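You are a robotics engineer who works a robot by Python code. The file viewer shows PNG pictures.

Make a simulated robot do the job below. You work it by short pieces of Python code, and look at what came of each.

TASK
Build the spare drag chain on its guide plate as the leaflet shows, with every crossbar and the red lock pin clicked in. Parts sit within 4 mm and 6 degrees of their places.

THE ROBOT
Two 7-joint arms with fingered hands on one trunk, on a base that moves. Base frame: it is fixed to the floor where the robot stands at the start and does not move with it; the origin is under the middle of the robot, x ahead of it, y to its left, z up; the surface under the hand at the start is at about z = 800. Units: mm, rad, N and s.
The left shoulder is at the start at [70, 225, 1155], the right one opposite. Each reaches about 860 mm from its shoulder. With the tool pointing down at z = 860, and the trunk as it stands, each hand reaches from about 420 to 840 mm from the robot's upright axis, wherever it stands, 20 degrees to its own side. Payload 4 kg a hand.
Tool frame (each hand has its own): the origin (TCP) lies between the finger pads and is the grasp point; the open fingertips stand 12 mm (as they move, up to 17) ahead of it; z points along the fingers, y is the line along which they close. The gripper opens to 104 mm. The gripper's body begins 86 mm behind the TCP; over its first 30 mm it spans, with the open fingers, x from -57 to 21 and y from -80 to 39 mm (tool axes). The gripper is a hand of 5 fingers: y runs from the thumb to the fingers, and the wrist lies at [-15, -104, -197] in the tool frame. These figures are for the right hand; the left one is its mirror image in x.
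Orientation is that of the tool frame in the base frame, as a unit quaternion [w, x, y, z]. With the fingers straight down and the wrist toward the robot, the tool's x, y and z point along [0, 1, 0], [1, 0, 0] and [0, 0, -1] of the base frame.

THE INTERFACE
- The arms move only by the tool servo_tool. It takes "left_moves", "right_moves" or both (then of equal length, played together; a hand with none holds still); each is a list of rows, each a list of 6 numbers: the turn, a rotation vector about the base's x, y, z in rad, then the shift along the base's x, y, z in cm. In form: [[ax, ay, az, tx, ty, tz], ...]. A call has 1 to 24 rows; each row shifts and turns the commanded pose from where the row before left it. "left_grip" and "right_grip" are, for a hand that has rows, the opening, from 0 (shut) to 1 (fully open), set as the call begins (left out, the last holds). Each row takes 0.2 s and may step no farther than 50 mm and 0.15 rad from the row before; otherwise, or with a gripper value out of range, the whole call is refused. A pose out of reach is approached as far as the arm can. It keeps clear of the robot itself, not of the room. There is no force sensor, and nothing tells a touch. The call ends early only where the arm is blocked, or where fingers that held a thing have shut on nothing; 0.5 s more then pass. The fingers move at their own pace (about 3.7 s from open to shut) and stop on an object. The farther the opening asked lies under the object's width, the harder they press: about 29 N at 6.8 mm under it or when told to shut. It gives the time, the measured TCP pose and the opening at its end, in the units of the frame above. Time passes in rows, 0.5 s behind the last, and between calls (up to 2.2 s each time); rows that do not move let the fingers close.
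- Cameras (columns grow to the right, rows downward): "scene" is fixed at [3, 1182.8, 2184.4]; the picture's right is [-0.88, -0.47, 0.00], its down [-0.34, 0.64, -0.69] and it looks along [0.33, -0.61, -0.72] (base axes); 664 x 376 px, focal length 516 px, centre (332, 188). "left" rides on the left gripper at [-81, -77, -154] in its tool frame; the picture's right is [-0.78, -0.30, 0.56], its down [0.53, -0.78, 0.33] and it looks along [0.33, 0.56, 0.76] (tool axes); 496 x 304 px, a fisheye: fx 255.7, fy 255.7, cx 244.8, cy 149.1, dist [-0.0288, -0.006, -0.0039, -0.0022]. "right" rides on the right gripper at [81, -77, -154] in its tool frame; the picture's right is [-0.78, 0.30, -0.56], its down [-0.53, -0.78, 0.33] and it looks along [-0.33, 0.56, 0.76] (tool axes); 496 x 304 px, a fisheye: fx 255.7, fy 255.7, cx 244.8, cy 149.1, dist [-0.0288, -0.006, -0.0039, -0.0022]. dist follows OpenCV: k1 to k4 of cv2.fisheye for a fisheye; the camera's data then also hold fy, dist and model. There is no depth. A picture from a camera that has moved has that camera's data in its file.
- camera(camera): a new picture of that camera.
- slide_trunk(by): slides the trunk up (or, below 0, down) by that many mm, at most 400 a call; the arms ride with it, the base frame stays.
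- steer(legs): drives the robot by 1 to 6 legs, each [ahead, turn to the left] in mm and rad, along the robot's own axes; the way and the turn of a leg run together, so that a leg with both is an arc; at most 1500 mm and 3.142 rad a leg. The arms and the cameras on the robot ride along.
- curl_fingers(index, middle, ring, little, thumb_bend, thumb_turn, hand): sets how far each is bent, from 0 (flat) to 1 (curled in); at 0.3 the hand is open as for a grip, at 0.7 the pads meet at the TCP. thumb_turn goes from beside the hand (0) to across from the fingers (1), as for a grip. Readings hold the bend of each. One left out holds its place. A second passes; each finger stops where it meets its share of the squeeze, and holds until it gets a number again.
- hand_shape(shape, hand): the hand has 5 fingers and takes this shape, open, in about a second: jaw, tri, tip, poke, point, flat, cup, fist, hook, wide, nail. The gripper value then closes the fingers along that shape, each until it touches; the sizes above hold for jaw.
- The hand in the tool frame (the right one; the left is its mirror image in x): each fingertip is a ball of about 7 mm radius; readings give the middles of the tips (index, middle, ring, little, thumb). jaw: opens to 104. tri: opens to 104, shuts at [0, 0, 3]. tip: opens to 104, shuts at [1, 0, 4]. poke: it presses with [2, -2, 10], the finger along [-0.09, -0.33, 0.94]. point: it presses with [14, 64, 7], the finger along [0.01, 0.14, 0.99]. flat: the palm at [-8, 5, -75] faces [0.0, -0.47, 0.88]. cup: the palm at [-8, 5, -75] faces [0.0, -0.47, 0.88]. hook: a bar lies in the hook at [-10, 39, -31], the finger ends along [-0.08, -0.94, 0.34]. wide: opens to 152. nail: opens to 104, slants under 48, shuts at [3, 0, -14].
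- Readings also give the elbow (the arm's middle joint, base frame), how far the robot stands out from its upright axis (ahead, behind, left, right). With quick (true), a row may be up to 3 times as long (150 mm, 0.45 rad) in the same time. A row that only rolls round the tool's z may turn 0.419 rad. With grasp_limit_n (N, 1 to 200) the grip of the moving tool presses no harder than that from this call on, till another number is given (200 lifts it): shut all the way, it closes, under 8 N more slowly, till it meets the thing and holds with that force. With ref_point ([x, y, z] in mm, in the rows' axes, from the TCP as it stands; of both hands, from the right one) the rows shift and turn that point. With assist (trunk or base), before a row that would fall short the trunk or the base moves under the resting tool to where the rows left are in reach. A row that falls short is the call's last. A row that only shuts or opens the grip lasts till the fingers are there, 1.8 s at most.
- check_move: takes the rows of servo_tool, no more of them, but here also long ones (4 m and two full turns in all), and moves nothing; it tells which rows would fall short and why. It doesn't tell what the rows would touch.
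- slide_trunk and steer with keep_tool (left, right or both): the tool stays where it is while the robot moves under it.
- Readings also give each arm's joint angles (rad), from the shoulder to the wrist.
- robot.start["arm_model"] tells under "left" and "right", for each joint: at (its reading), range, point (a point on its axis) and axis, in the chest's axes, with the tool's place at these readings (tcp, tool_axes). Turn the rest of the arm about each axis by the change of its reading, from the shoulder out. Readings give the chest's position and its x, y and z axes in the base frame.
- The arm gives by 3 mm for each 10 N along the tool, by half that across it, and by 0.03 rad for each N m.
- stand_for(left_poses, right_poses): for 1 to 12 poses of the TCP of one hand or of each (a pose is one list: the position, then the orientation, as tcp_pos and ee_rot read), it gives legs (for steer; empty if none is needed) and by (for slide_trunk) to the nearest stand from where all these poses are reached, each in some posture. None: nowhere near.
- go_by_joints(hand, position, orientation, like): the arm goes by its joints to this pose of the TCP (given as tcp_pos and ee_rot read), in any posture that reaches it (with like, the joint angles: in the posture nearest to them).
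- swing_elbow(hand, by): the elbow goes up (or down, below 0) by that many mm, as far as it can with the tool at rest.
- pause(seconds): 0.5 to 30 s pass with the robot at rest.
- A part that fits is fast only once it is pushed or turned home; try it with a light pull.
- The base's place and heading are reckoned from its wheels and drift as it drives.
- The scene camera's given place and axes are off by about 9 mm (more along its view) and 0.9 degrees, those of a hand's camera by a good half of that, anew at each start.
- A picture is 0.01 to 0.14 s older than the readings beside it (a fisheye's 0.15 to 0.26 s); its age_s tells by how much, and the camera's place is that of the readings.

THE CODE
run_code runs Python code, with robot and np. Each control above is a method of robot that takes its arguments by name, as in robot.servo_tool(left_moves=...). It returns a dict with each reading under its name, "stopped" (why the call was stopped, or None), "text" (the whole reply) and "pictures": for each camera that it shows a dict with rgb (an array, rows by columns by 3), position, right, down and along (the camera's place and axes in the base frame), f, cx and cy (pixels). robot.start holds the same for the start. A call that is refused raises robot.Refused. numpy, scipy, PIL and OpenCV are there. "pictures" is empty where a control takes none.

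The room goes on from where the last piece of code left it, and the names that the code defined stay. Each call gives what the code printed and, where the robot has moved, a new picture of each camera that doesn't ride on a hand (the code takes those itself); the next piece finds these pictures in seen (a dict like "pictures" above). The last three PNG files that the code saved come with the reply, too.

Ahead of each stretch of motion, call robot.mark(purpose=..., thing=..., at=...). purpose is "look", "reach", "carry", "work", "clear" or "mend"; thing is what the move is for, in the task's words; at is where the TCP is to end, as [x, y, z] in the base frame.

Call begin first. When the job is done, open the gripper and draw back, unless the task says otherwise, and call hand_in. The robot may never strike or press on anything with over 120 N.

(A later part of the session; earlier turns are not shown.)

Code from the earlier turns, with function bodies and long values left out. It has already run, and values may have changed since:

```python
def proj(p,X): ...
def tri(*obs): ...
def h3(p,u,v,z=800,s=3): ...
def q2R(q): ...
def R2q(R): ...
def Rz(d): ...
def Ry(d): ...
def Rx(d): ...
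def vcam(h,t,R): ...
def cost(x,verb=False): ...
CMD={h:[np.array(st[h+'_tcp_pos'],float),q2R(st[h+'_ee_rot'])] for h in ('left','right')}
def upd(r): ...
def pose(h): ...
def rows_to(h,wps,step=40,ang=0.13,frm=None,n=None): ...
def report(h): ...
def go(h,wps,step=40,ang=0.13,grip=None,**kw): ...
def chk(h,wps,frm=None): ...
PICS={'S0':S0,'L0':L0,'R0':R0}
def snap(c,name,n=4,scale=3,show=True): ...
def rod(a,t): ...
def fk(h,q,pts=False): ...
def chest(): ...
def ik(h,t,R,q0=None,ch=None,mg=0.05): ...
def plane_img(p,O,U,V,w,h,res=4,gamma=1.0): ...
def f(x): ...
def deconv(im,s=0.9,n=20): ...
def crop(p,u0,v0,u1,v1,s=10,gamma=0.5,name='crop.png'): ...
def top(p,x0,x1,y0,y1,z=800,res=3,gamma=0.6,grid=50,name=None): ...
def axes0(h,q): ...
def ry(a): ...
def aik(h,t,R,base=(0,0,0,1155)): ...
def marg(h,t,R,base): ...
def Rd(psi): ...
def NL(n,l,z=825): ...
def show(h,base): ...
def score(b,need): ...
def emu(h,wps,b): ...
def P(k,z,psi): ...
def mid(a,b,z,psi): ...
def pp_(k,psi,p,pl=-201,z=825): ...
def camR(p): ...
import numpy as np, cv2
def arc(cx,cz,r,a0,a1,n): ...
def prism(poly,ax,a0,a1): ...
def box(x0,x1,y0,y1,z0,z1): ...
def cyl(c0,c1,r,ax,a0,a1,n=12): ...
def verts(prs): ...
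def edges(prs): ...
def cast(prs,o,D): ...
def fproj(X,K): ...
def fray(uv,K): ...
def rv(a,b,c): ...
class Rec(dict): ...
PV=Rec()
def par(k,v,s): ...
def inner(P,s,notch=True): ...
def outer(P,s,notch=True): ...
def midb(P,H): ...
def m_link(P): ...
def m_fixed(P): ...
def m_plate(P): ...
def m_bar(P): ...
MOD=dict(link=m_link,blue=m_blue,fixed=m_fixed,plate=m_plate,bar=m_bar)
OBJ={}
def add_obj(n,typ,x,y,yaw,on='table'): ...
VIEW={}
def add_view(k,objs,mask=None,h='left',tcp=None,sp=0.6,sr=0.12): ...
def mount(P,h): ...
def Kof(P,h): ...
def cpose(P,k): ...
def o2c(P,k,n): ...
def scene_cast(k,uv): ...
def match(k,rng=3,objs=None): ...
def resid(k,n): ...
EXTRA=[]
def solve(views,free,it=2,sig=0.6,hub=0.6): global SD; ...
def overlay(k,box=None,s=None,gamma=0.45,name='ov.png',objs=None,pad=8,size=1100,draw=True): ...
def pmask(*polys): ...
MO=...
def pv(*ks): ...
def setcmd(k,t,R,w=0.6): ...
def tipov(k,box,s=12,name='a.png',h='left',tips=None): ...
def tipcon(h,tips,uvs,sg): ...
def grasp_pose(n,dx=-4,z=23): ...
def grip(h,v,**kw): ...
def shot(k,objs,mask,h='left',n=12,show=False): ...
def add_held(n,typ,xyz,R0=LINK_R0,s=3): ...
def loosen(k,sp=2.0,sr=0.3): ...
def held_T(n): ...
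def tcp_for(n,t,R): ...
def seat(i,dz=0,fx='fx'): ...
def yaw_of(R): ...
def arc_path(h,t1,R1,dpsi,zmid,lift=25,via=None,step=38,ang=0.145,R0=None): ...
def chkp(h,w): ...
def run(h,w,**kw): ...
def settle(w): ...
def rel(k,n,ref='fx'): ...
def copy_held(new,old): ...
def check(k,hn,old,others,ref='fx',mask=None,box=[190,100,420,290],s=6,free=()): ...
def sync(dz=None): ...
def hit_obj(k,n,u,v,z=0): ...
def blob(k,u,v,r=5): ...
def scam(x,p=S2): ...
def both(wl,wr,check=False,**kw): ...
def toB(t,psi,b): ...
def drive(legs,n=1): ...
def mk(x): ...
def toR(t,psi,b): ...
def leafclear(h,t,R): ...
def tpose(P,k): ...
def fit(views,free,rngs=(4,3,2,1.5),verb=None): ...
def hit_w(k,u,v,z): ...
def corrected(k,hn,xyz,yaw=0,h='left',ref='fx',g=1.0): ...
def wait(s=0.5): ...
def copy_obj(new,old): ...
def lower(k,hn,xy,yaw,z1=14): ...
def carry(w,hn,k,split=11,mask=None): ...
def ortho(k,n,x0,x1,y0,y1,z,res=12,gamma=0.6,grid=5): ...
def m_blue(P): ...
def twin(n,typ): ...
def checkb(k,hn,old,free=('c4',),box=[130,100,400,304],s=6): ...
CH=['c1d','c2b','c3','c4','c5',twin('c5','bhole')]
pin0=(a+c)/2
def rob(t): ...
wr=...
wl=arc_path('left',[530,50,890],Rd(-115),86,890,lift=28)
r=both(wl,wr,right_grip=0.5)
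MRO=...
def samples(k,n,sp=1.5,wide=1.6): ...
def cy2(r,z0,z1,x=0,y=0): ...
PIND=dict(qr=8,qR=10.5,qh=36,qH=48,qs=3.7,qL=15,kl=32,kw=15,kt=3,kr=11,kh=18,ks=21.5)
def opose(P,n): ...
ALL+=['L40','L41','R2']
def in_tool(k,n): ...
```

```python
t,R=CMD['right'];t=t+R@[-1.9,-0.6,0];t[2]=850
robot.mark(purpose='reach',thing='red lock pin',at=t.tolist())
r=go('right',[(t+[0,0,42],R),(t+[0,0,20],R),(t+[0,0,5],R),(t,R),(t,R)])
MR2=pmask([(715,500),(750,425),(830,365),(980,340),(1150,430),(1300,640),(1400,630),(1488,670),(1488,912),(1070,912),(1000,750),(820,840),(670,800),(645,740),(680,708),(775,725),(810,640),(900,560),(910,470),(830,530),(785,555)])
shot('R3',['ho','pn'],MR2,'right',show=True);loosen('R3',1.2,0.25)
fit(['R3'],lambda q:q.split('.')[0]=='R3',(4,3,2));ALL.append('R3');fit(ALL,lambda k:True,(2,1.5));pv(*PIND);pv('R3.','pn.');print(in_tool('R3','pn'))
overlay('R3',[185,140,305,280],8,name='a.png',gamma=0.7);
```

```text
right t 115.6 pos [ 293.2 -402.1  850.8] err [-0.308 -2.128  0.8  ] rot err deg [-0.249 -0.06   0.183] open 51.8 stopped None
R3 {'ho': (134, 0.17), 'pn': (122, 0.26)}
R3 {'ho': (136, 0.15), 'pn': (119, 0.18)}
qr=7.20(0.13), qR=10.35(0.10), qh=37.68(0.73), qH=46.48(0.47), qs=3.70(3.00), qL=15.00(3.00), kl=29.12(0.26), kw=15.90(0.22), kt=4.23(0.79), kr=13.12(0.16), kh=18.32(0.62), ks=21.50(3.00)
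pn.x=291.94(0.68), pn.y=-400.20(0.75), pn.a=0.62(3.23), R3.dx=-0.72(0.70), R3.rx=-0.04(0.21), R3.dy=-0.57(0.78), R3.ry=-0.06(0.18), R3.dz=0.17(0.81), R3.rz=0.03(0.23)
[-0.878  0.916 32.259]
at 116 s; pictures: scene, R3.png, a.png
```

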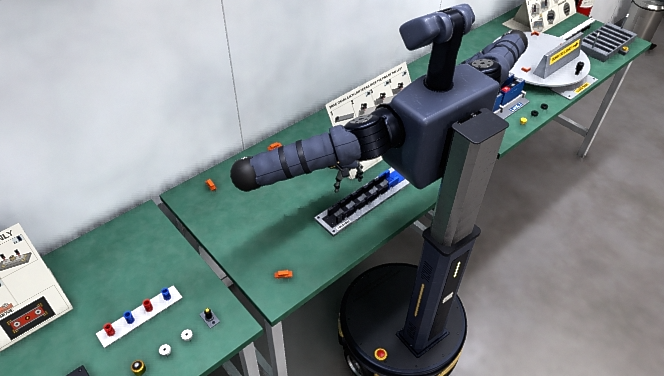

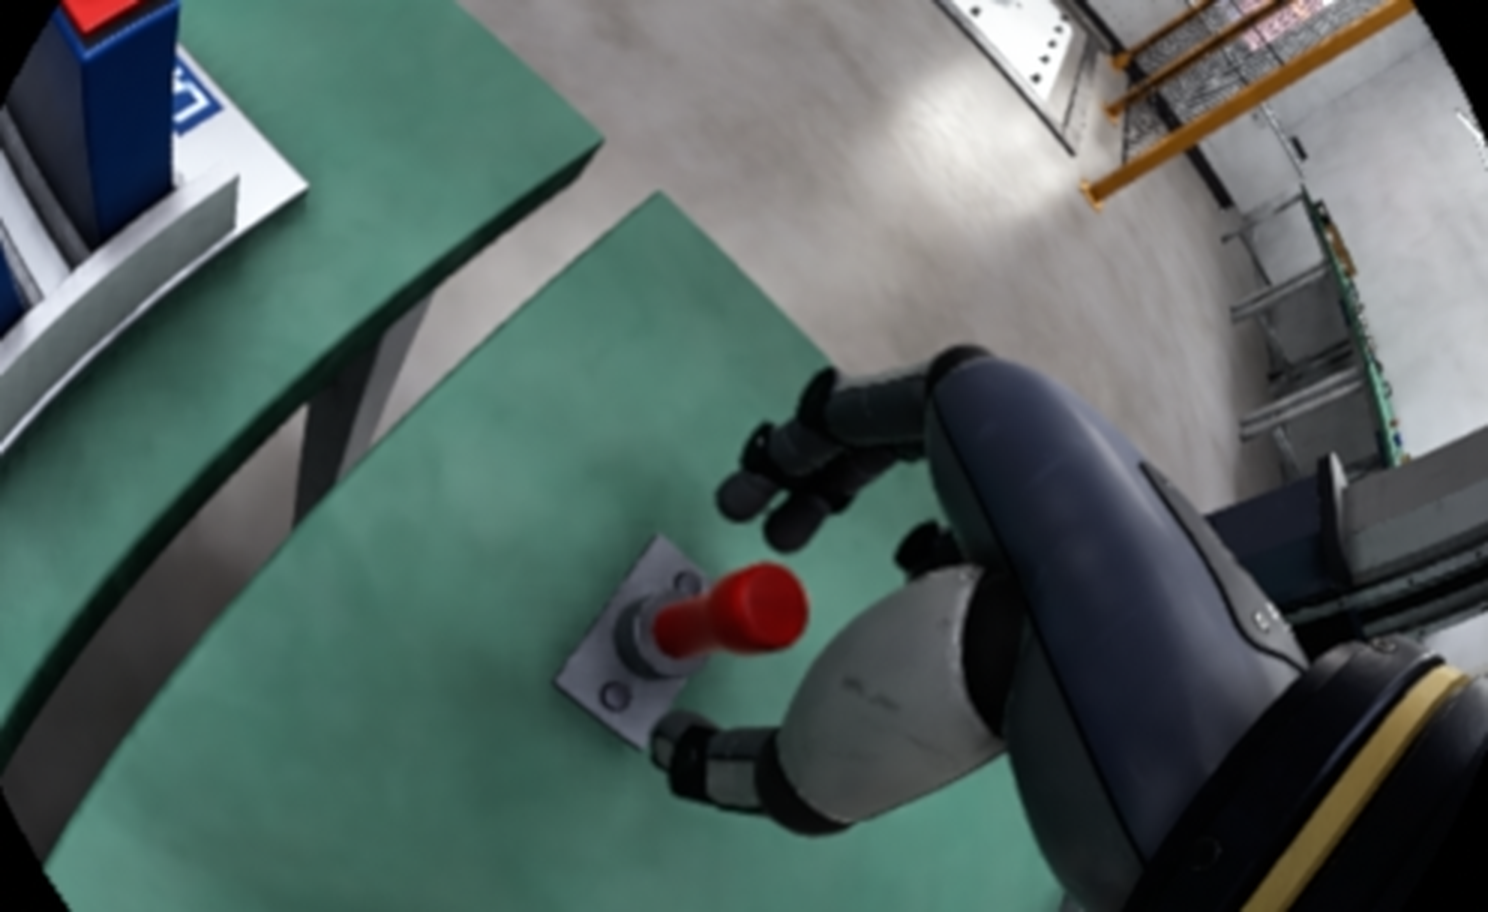

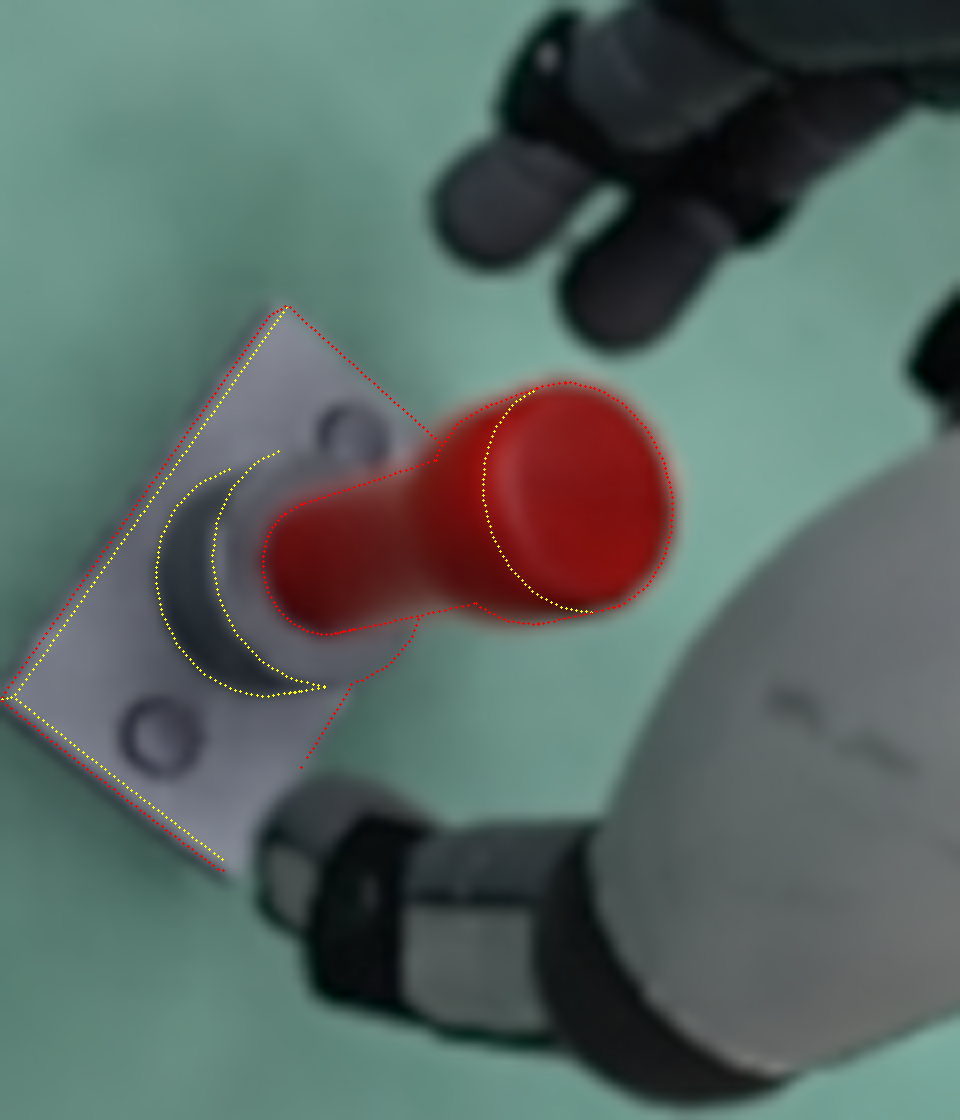

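```python
grip('right',0.0,grasp_limit_n=20)
p=snap('right','R4',n=12,show=False);crop(p,185,120,345,290,7,0.6,'a.png');
```

```text
right t 118.3 pos [ 292.9 -402.   851. ] err [-0.608 -2.028  1.   ] rot err deg [-0.249 -0.06   0.183] open 9.0 stopped None
[[8.5, 10.7, 4.1], [-10.1, 9.7, 3.6], [-24.8, -7.7, -59.9], [-36.5, -6.7, -66.8], [-0.4, -12.2, 3.6]]
at 118 s; pictures: scene, a.png
```

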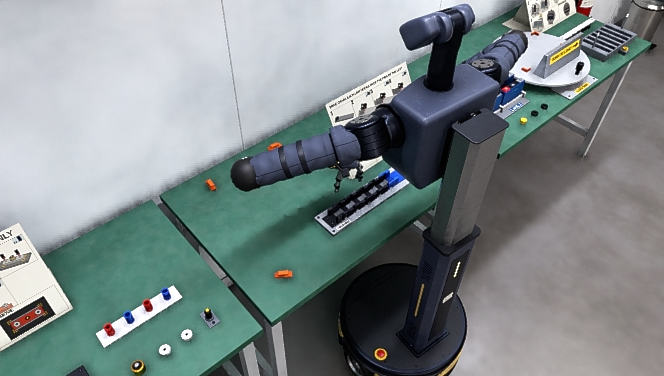

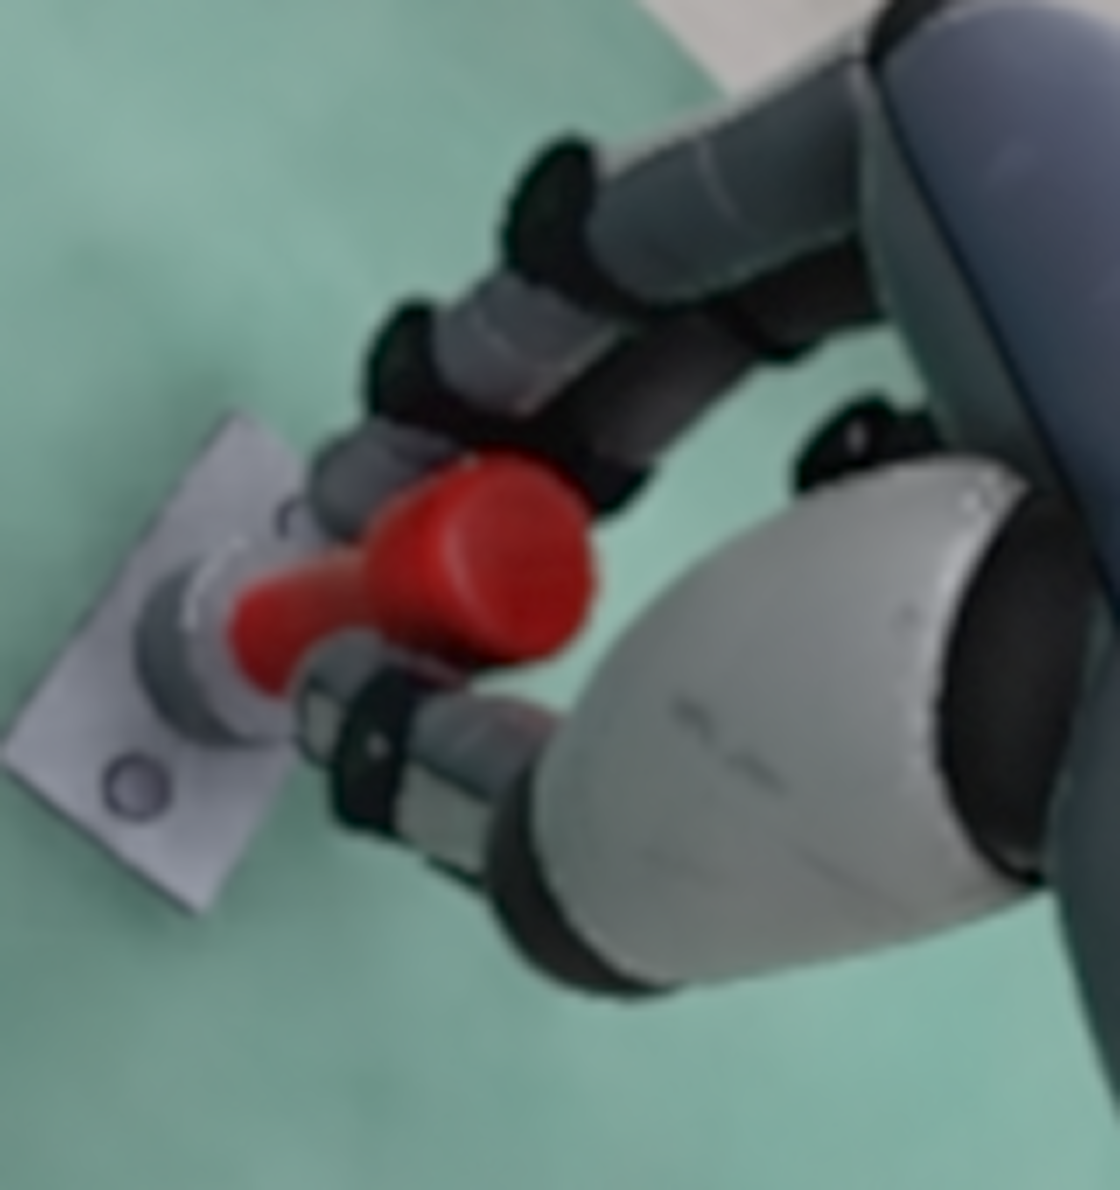

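```python
ft,fR=opose(PV,'fx');hole=ft+fR@[309.4,0.2,5.1]
robot.mark(purpose='carry',thing='red lock pin',at=(hole+[0,0,32]).tolist())
t,R=CMD['right']
r=go('right',[(t+[0,0,4],R),(t+[0,0,20],R,8),(t+[0,0,34],R,14)]);print(r['right_fingertips'])
p=snap('right','R5',n=12,show=False);crop(p,175,120,345,290,7,0.6,'a.png');
```

```text
right t 119.6 pos [ 293.2 -399.5  885.6] err [-0.308  0.472  1.6  ] rot err deg [-0.176 -0.147  0.183] open 8.0 stopped None
[[9.4, 8.8, 3.8], [-9.7, 8.9, 3.8], [-24.6, -4.7, -64.8], [-36.4, -5.8, -70.4], [-0.2, -12.2, 3.6]]
at 120 s; pictures: scene, a.png
```

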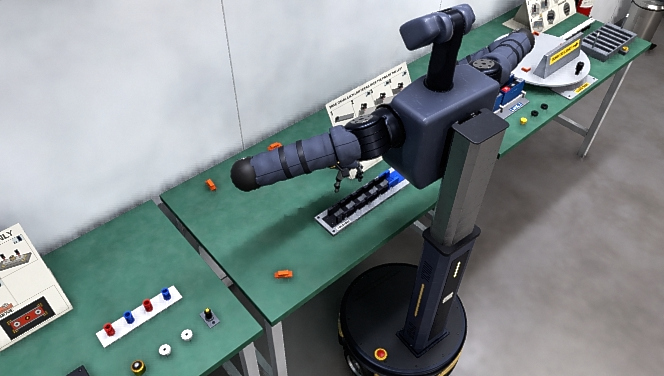

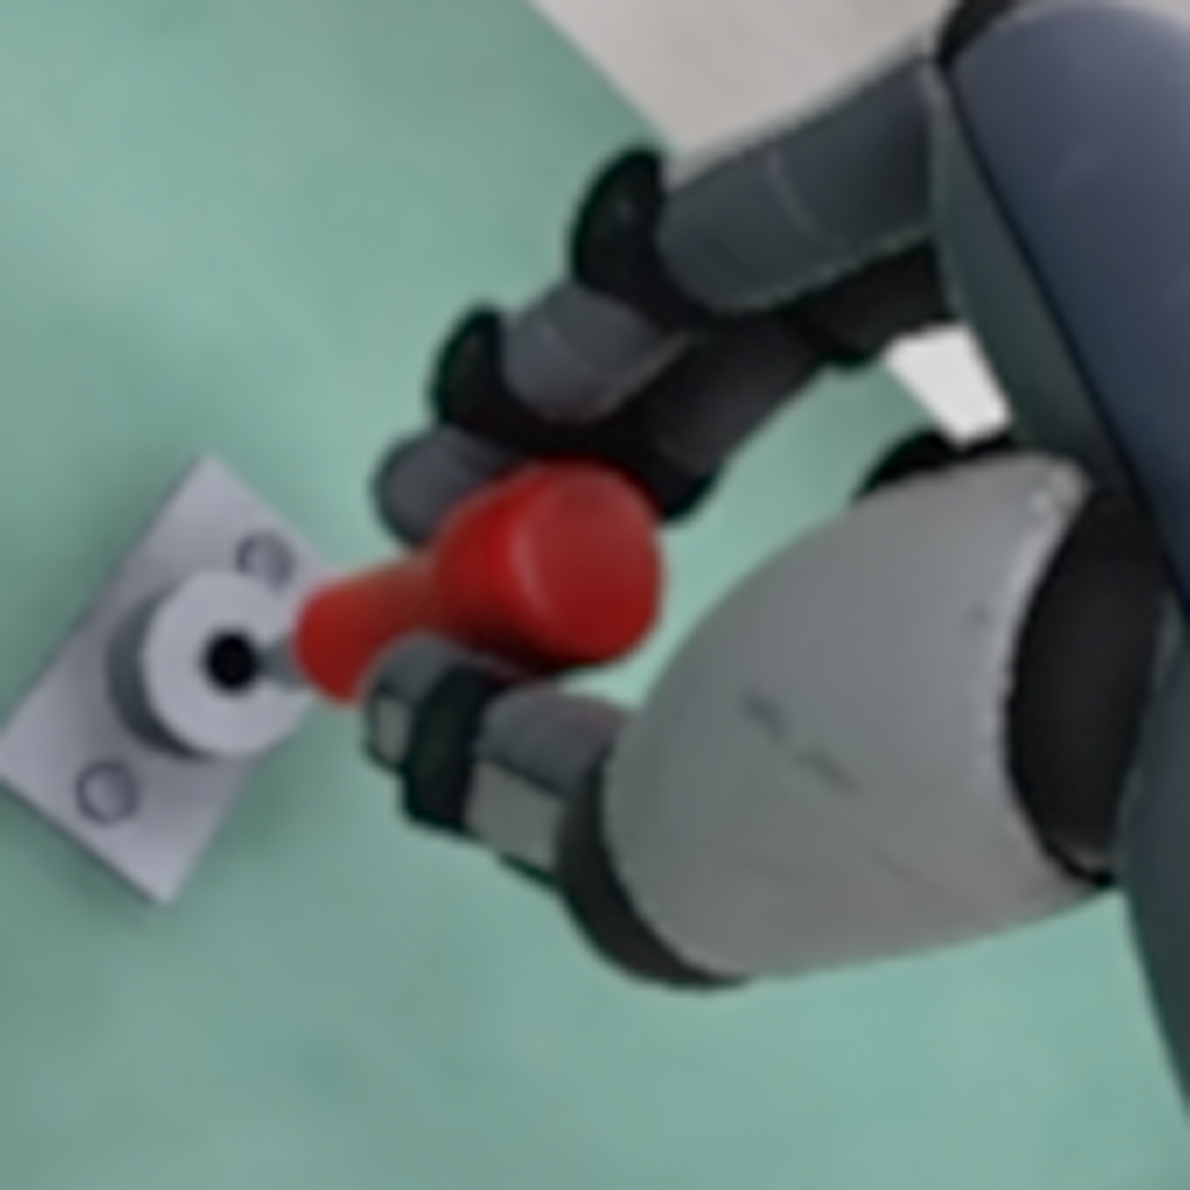

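```python
t0_,R=CMD['right'];t=hole+[0,0,32+29]
w=[(t0_+(t-t0_)*s+[0,0,14*np.sin(np.pi*s)],R) for s in (0.06,0.18,0.33,0.49,0.65,0.8,0.92,0.985,1)]
print([round(leafclear('right',*a[:2])) for a in w])
r=run('right',w);wait();print(r['right_joint angles'],r['right_fingertips']);report('left')
def cpoly(pts,u0=175,v0=120,s=7): return [((u0+x/s)*3,(v0+y/s)*3) for x,y in pts]
MRP=np.zeros((304,496),np.uint8)
for pl in ([(360,480),(420,330),(570,140),(930,40),(1190,0),(1190,400),(730,520),(665,540),(620,490),(540,470),(480,510),(430,565),(380,555)],[(345,700),(385,635),(440,615),(520,660),(620,680),(700,540),(900,440),(1190,440),(1190,1190),(500,900),(370,800)]):
    cv2.fillPoly(MRP,[(np.array(cpoly(pl))/3).round().astype(np.int32)],1)
add_held('hp','pin',[-0.5,-0.5,32],s=5)
shot('R6',['fx','pl']+CH+['hp'],MRP,'right');shot('L42',['fx','pl']+CH,MO)
overlay('R6',[130,120,345,304],7,name='a.png',gamma=0.6);crop(PICS['L42'],160,0,290,100,11,0.7,'b.png');
```

```text
[88, 88, 88, 86, 83, 78, 74, 71, 71]
9 every row is in reach
right t 121.7 pos [ 415.1 -132.6  880.6] err [0.425 2.263 0.889] rot err deg [-0.337 -0.133 -0.301] open 9.1 stopped None
[1.222, 0.436, -1.93, 2.0, -1.447, 1.412, 1.293] [[8.8, 9.1, 2.6], [-9.2, 8.6, 4.6], [-24.8, -3.1, -65.8], [-36.4, -5.8, -70.4], [-1.4, -13.7, 1.2]]
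left t 122.2 pos [528.9  50.6 892.2] err [-1.1  0.6  2.2] rot err deg [-0.41  -0.261  0.29 ] open 83.1 stopped None
at 122 s; pictures: scene, a.png, b.png
```

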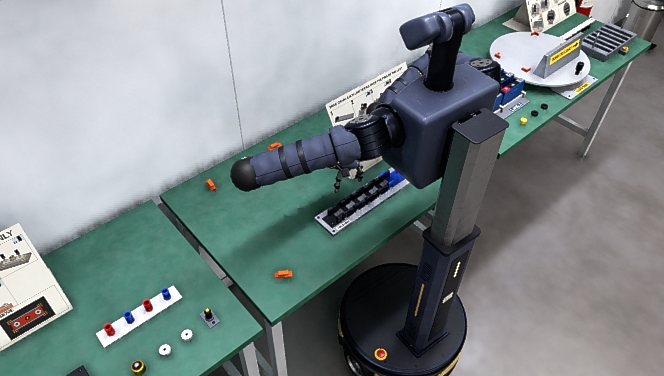

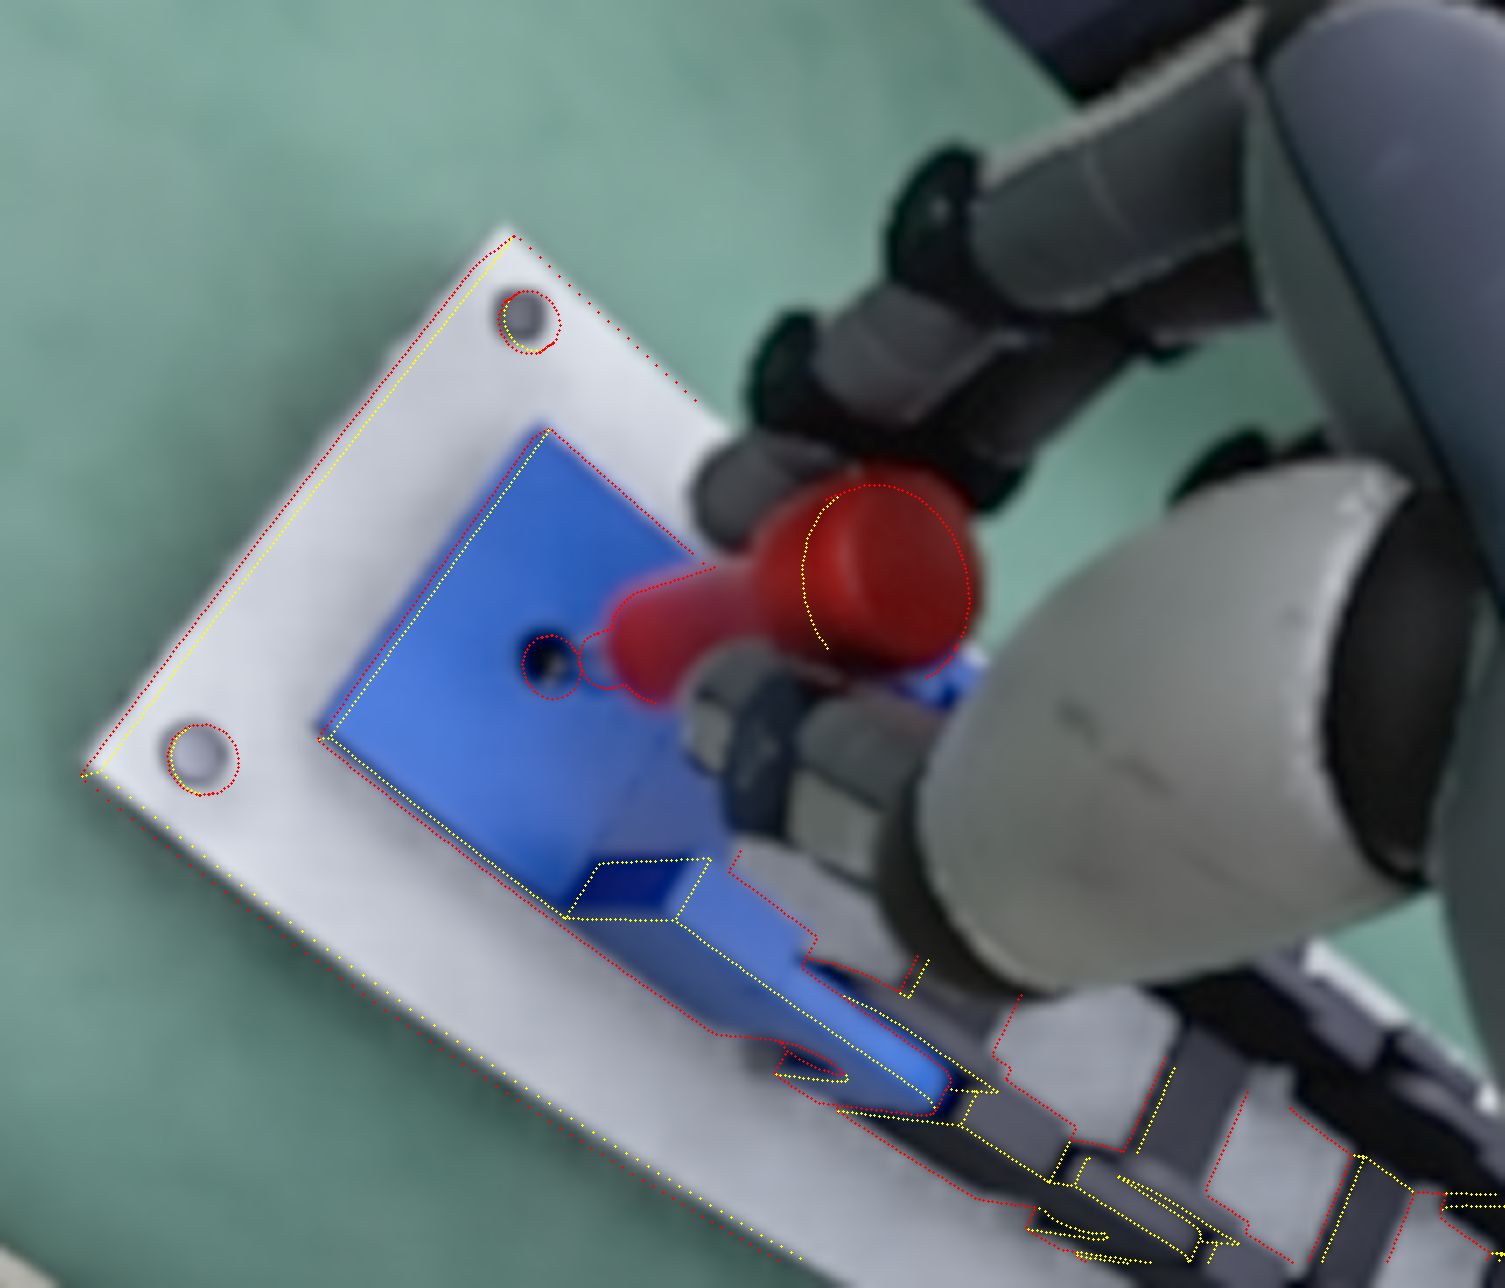

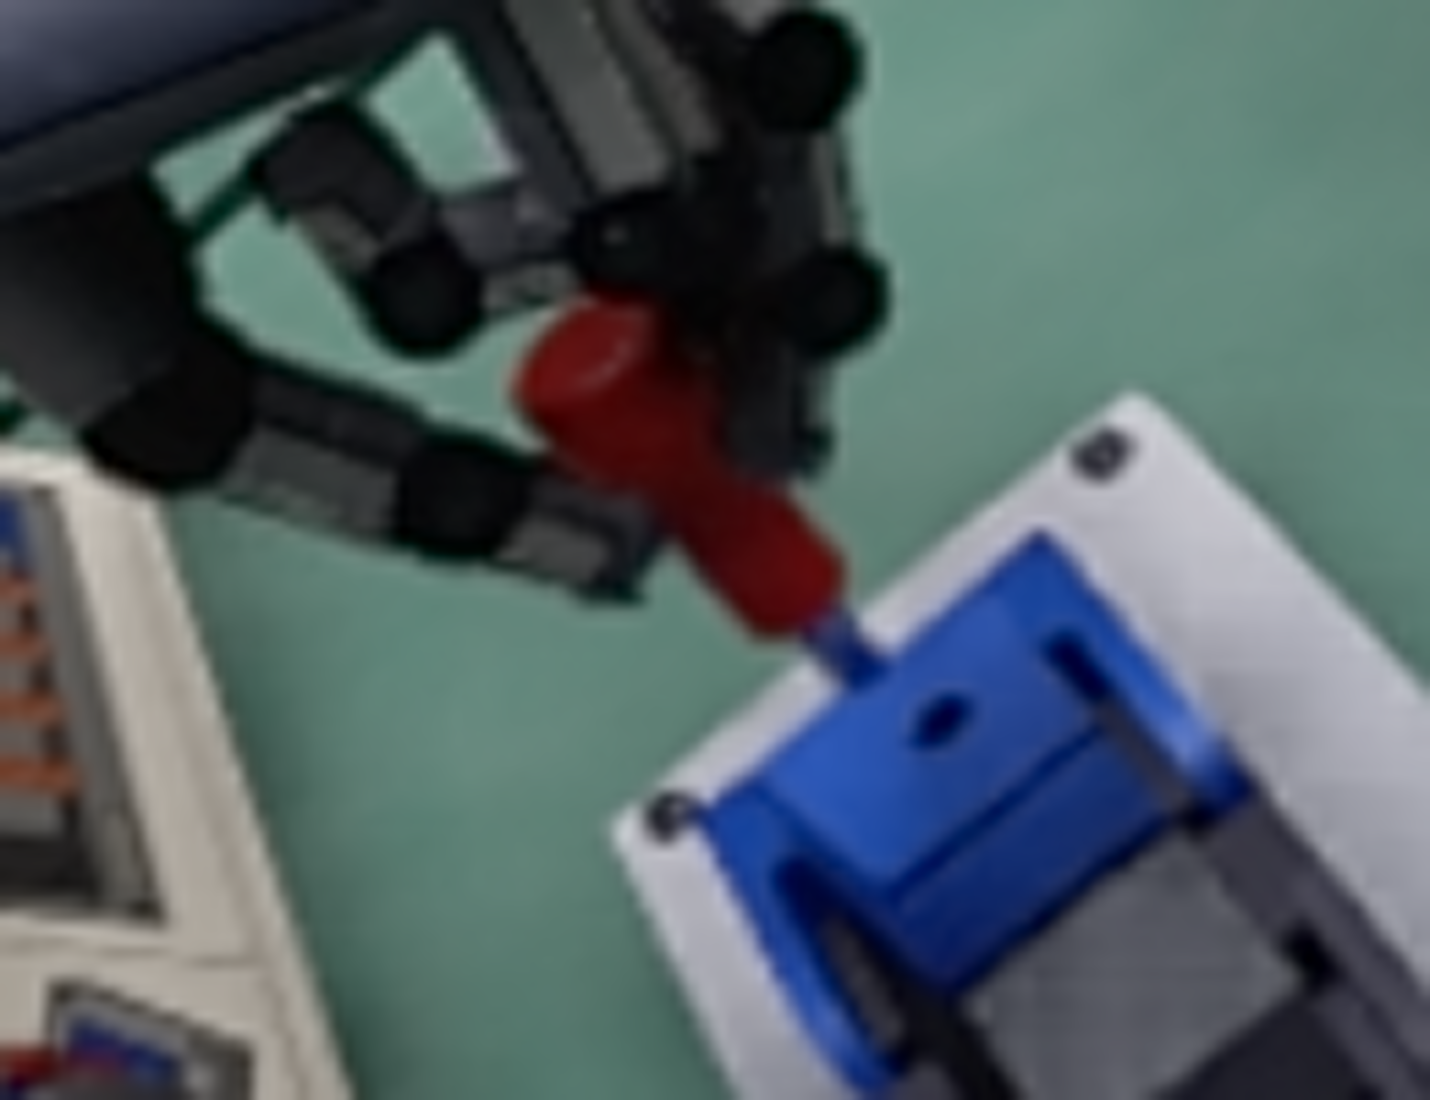

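```python
def add_free(n,typ,t,a,rx=0,ry=0):
    for c,v in zip('xyz',t): par(n+'.'+c,v,6)
    par(n+'.a',a,0.01 if typ=='pin' else 5);par(n+'.rx',rx,5);par(n+'.ry',ry,5);OBJ[n]=dict(typ=typ,on='free',pn=n)
def pinfit(kr,kl,n,init=None,extra=(),show=True):
    t=CMD['right'][0]+(np.array([0,0,-30.5]) if init is None else init[0]);add_free(n,'pin',t,PV['fx.a'],*((0,0) if init is None else init[1]))
    for k in (kr,kl): VIEW[k]['objs']=['fx','pl']+CH+[n];VIEW[k]['cor']={};loosen(k,1.5,0.3);VIEW[k]['skip']=(n,)
    fit([kr,kl],lambda q:q.split('.')[0] in(kr,kl),(4,3,2),verb=[])
    for k in (kr,kl): VIEW[k]['skip']=('c5_H',) if k==kr else ()
    fit([kr,kl],lambda q:q.split('.')[0] in(kr,kl,n) or q in extra,(4,3,2,1.5,1.5),verb=[kr,kl])
    d,a=rel(kr,n);tip=d+rv(*a)@[0,0,-PV['qL']];print('shoulder',d,'tilt',a,'tip',tip,'sd',[round(SD[n+'.'+c],2) for c in ('x','y','z','rx','ry')]);pv(kr+'.')
    if show: overlay(kr,[160,150,300,260],9,name='a.png',gamma=0.6);overlay(kl,[190,15,290,95],12,name='b.png',gamma=0.7)
    return opose(PV,n)[0]-CMD['right'][0],(PV[n+'.rx'],PV[n+'.ry'])
PI=pinfit('R6','L42','pA',extra=('qs','qL'));pv('qs','qL')
ALL+=['R6','L42'];fit(ALL,lambda k:True,(1.5,1.5));pv(*PIND);pv('ph','bh','px1','bL','fx.','zt');pv('right_');print(rel('R6','pA'),rel('R6','c5'));pv('R6.')
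```

```text
R6 {'fx': (58, 0.18), 'pl': (182, 0.71), 'c1d': (21, 0.22), 'c2b': (53, 0.26), 'c3': (57, 0.36), 'c4': (111, 0.24), 'c5': (230, 0.22), 'pA': (60, 0.29)}
L42 {'fx': (294, 0.23), 'pl': (384, 0.12), 'c1d': (298, 0.14), 'c2b': (257, 0.15), 'c3': (228, 0.16), 'c4': (197, 0.21), 'c5': (151, 0.16), 'c5_H': (24, 0.22), 'pA': (78, 0.23)}
shoulder [307.424   1.593  36.241] tilt [ 4.046 -1.631  0.   ] tip [307.86    2.674  20.962] sd [np.float64(0.13), np.float64(0.2), np.float64(0.22), np.float64(0.34), np.float64(0.39)]
R6.dx=0.44(0.15), R6.rx=-0.35(0.10), R6.dy=1.68(0.12), R6.ry=-0.25(0.12), R6.dz=0.19(0.29), R6.rz=-0.14(0.05)
qs=3.79(0.21), qL=15.32(0.55)
L42 {'fx': (294, 0.2), 'pl': (384, 0.11), 'c1d': (298, 0.14), 'c2b': (257, 0.14), 'c3': (226, 0.16), 'c4': (197, 0.2), 'c5': (149, 0.14), 'c5_H': (24, 0.16), 'pA': (81, 0.22)}
qr=7.23(0.10), qR=10.34(0.09), qh=36.98(0.69), qH=46.74(0.35), qs=3.66(0.21), qL=15.32(0.61), kl=29.05(0.24), kw=15.90(0.20), kt=4.47(0.73), kr=13.12(0.17), kh=18.35(0.58), ks=21.50(3.00)
px1=348.87(0.39), bL=49.56(0.16), bh=29.92(0.15), zt=799.63(0.68), fx.x=524.37(0.29), fx.y=154.47(0.28), fx.a=-110.80(0.06), ph=308.87(0.45)
right_mx=2.52(0.67), right_rx=0.19(0.14), right_my=5.63(0.68), right_ry=0.06(0.14), right_mz=-3.24(0.82), right_rz=-0.62(0.12), right_f=255.62(0.27), right_cx=244.84(0.36), right_cy=149.31(0.36), right_k=0.00(0.00)
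(array([307.762,   1.531,  36.089]), array([ 4.095, -1.507,  0.003])) (array([279.573,   0.248,  -0.   ]), array([ 0.   , -0.   , -0.163]))
R6.dx=0.27(0.54), R6.rx=-0.22(0.15), R6.dy=1.09(0.64), R6.ry=-0.22(0.15), R6.dz=0.23(0.63), R6.rz=-0.18(0.12)
at 122 s; pictures: a.png, b.png
```

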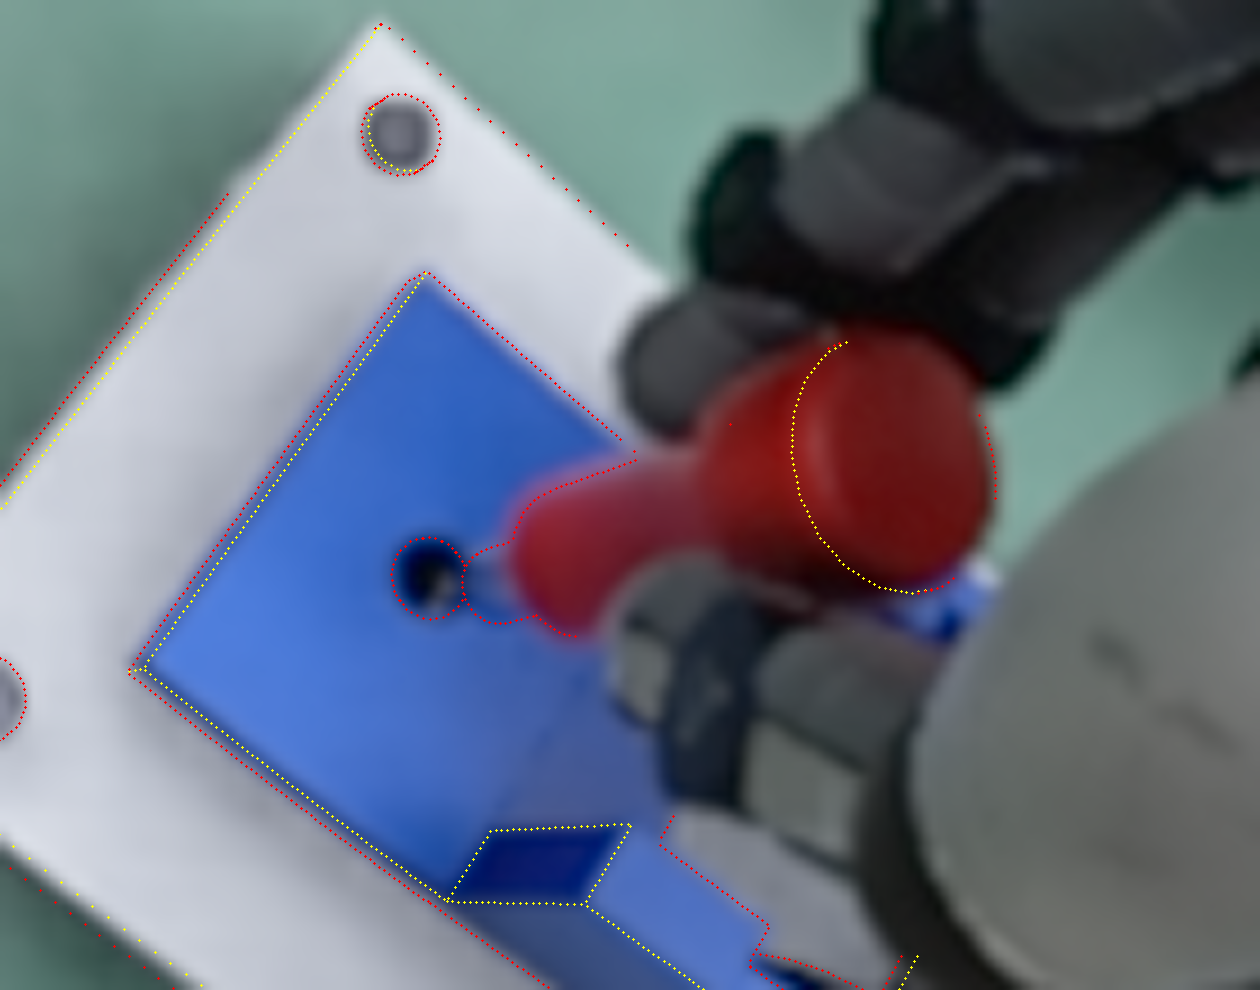

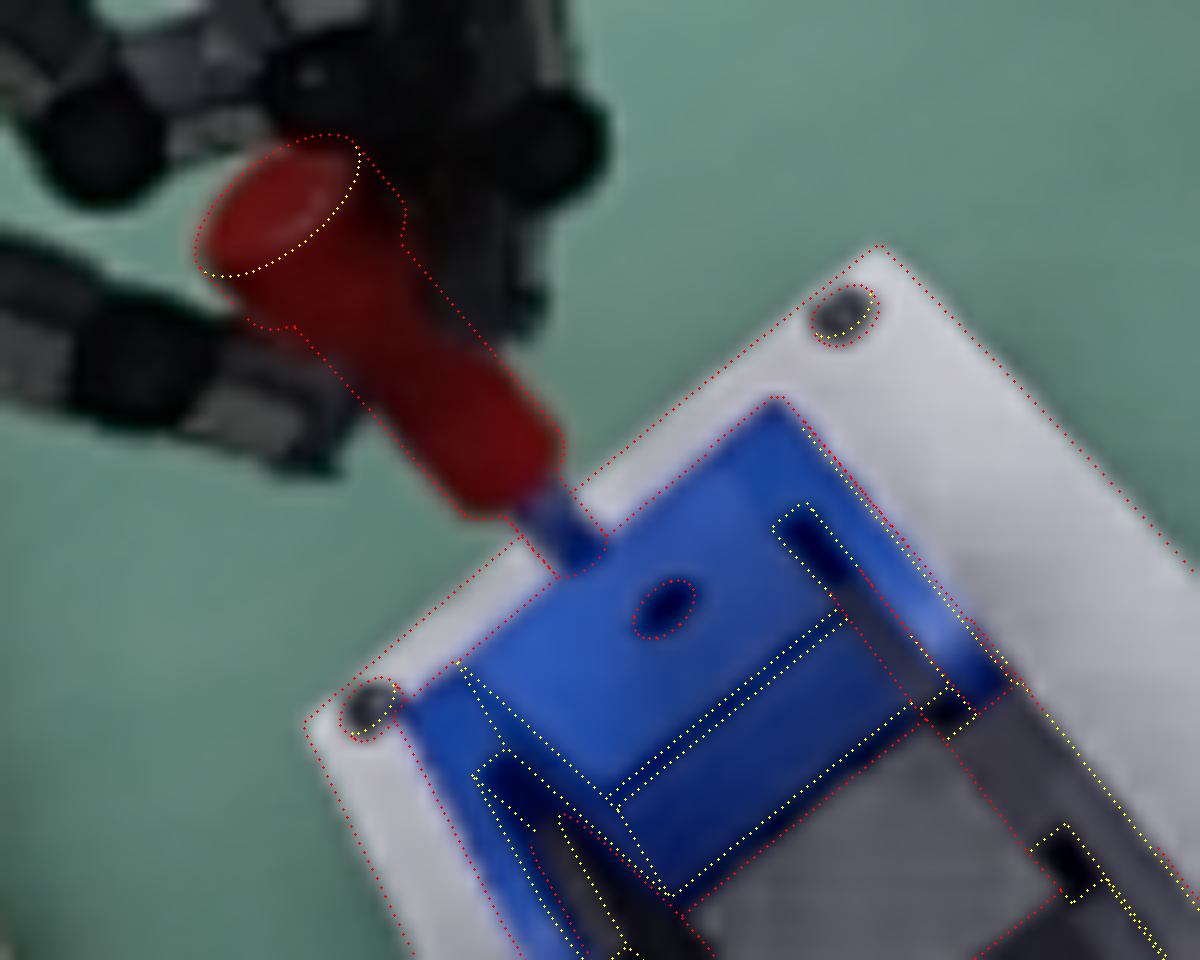

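```python
t,R=corrected('R6','pA',[309.3,0.1,0],0,'right')
go('right',[(t+[0,0,28],R,5),(t+[0,0,23],R)]);wait()
shot('R7',[],MRP,'right');shot('L43',[],MO)
PI=pinfit('R7','L43','pB',(ft+fR@[309.3,0.1,23]-CMD['right'][0],(0,0)))
```

```text
right t 123.2 pos [ 414.1 -137.   866. ] err [-0.426  0.301 -0.585] rot err deg [-0.152 -0.104 -0.31 ] open 9.1 stopped None
R7 {'fx': (57, 0.27), 'pl': (193, 1.02), 'c1d': (11, 0.33), 'c2b': (43, 0.27), 'c3': (42, 0.24), 'c4': (104, 0.27), 'c5': (261, 0.2), 'pB': (49, 0.27)}
L43 {'fx': (294, 0.2), 'pl': (381, 0.12), 'c1d': (298, 0.15), 'c2b': (254, 0.13), 'c3': (225, 0.15), 'c4': (194, 0.18), 'c5': (146, 0.14), 'c5_H': (4, 0.3), 'pB': (64, 0.21)}
shoulder [310.182   0.506  22.093] tilt [0.396 0.075 0.   ] tip [310.161   0.612   6.771] sd [np.float64(0.16), np.float64(0.23), np.float64(0.23), np.float64(0.41), np.float64(0.48)]
R7.dx=0.49(0.13), R7.rx=-0.15(0.10), R7.dy=0.18(0.11), R7.ry=-0.12(0.12), R7.dz=-0.04(0.28), R7.rz=-0.02(0.06)
at 124 s; pictures: scene, a.png, b.png
```

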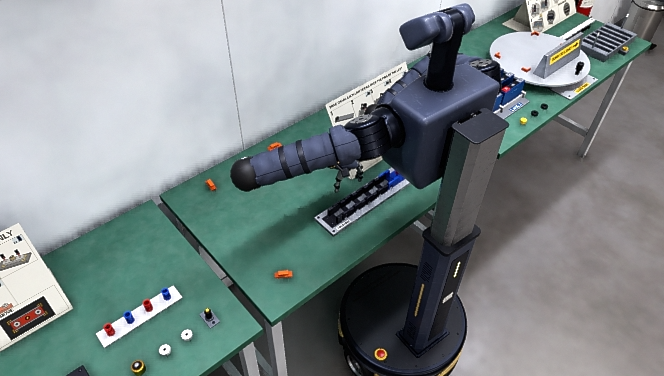

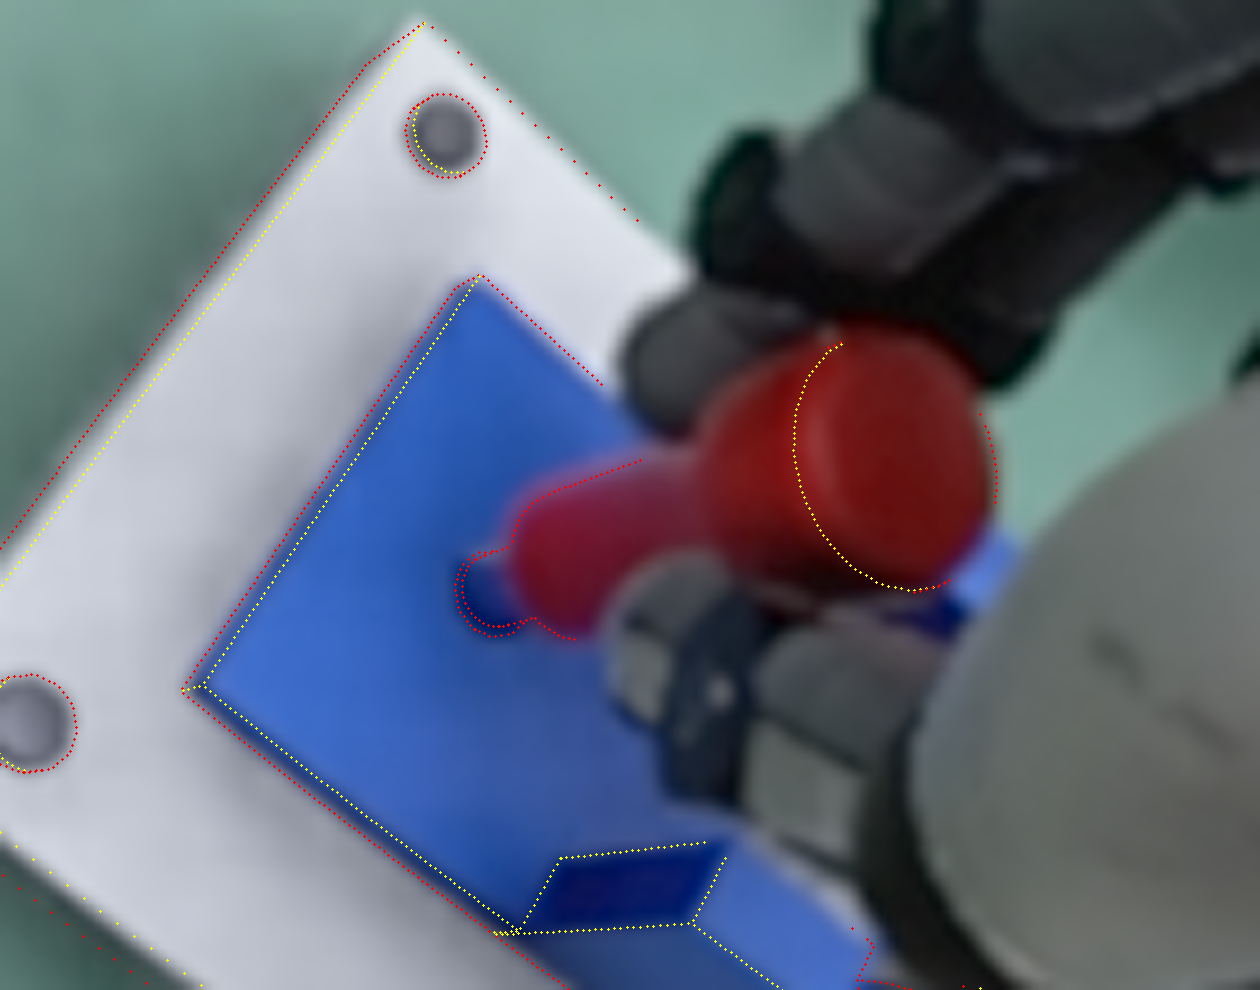

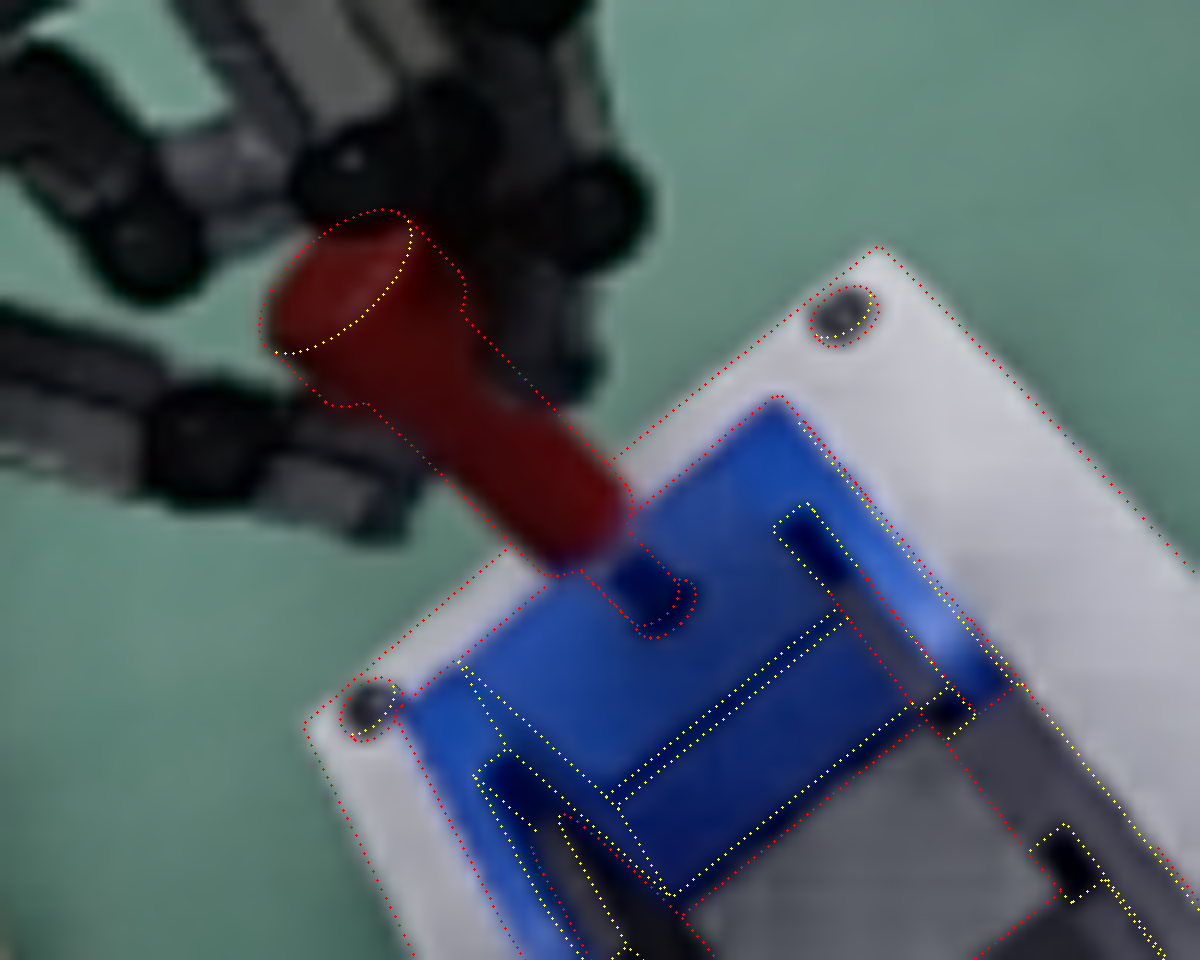

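```python
t,R=CMD['right'];t=t+fR@[-0.7,-0.45,0]
robot.mark(purpose='work',thing='red lock pin',at=(t+[0,0,-17]).tolist())
go('right',[(t+[0,0,-0.5],R),(t+[0,0,-12],R,2.5)]);wait()
shot('R8',[],MRP,'right');shot('L44',[],MO)
PI=pinfit('R8','L44','pC',PI);print(PI)
```

```text
right t 125.3 pos [ 414.8 -137.1  856.7] err [ 0.446 -0.613  2.115] rot err deg [-0.415 -0.329 -0.22 ] open 9.0 stopped None
R8 {'fx': (57, 0.18), 'pl': (169, 1.09), 'c1d': (12, 0.37), 'c2b': (38, 0.18), 'c3': (42, 0.24), 'c4': (95, 0.29), 'c5': (270, 0.17), 'pC': (31, 0.25)}
L44 {'fx': (295, 0.21), 'pl': (381, 0.11), 'c1d': (297, 0.15), 'c2b': (256, 0.14), 'c3': (226, 0.16), 'c4': (194, 0.19), 'c5': (143, 0.14), 'pC': (51, 0.22)}
shoulder [309.807   0.027  11.838] tilt [ 0.71   0.287 -0.   ] tip [309.73    0.217  -3.483] sd [np.float64(0.21), np.float64(0.26), np.float64(0.27), np.float64(0.57), np.float64(0.7)]
R8.dx=-0.05(0.11), R8.rx=-0.11(0.09), R8.dy=-0.02(0.11), R8.ry=-0.15(0.12), R8.dz=0.25(0.27), R8.rz=-0.08(0.06)
(array([  0.013,   1.342, -29.314]), (np.float64(0.7101418417866939), np.float64(0.28740077587136964)))
at 126 s; pictures: scene, a.png, b.png
```

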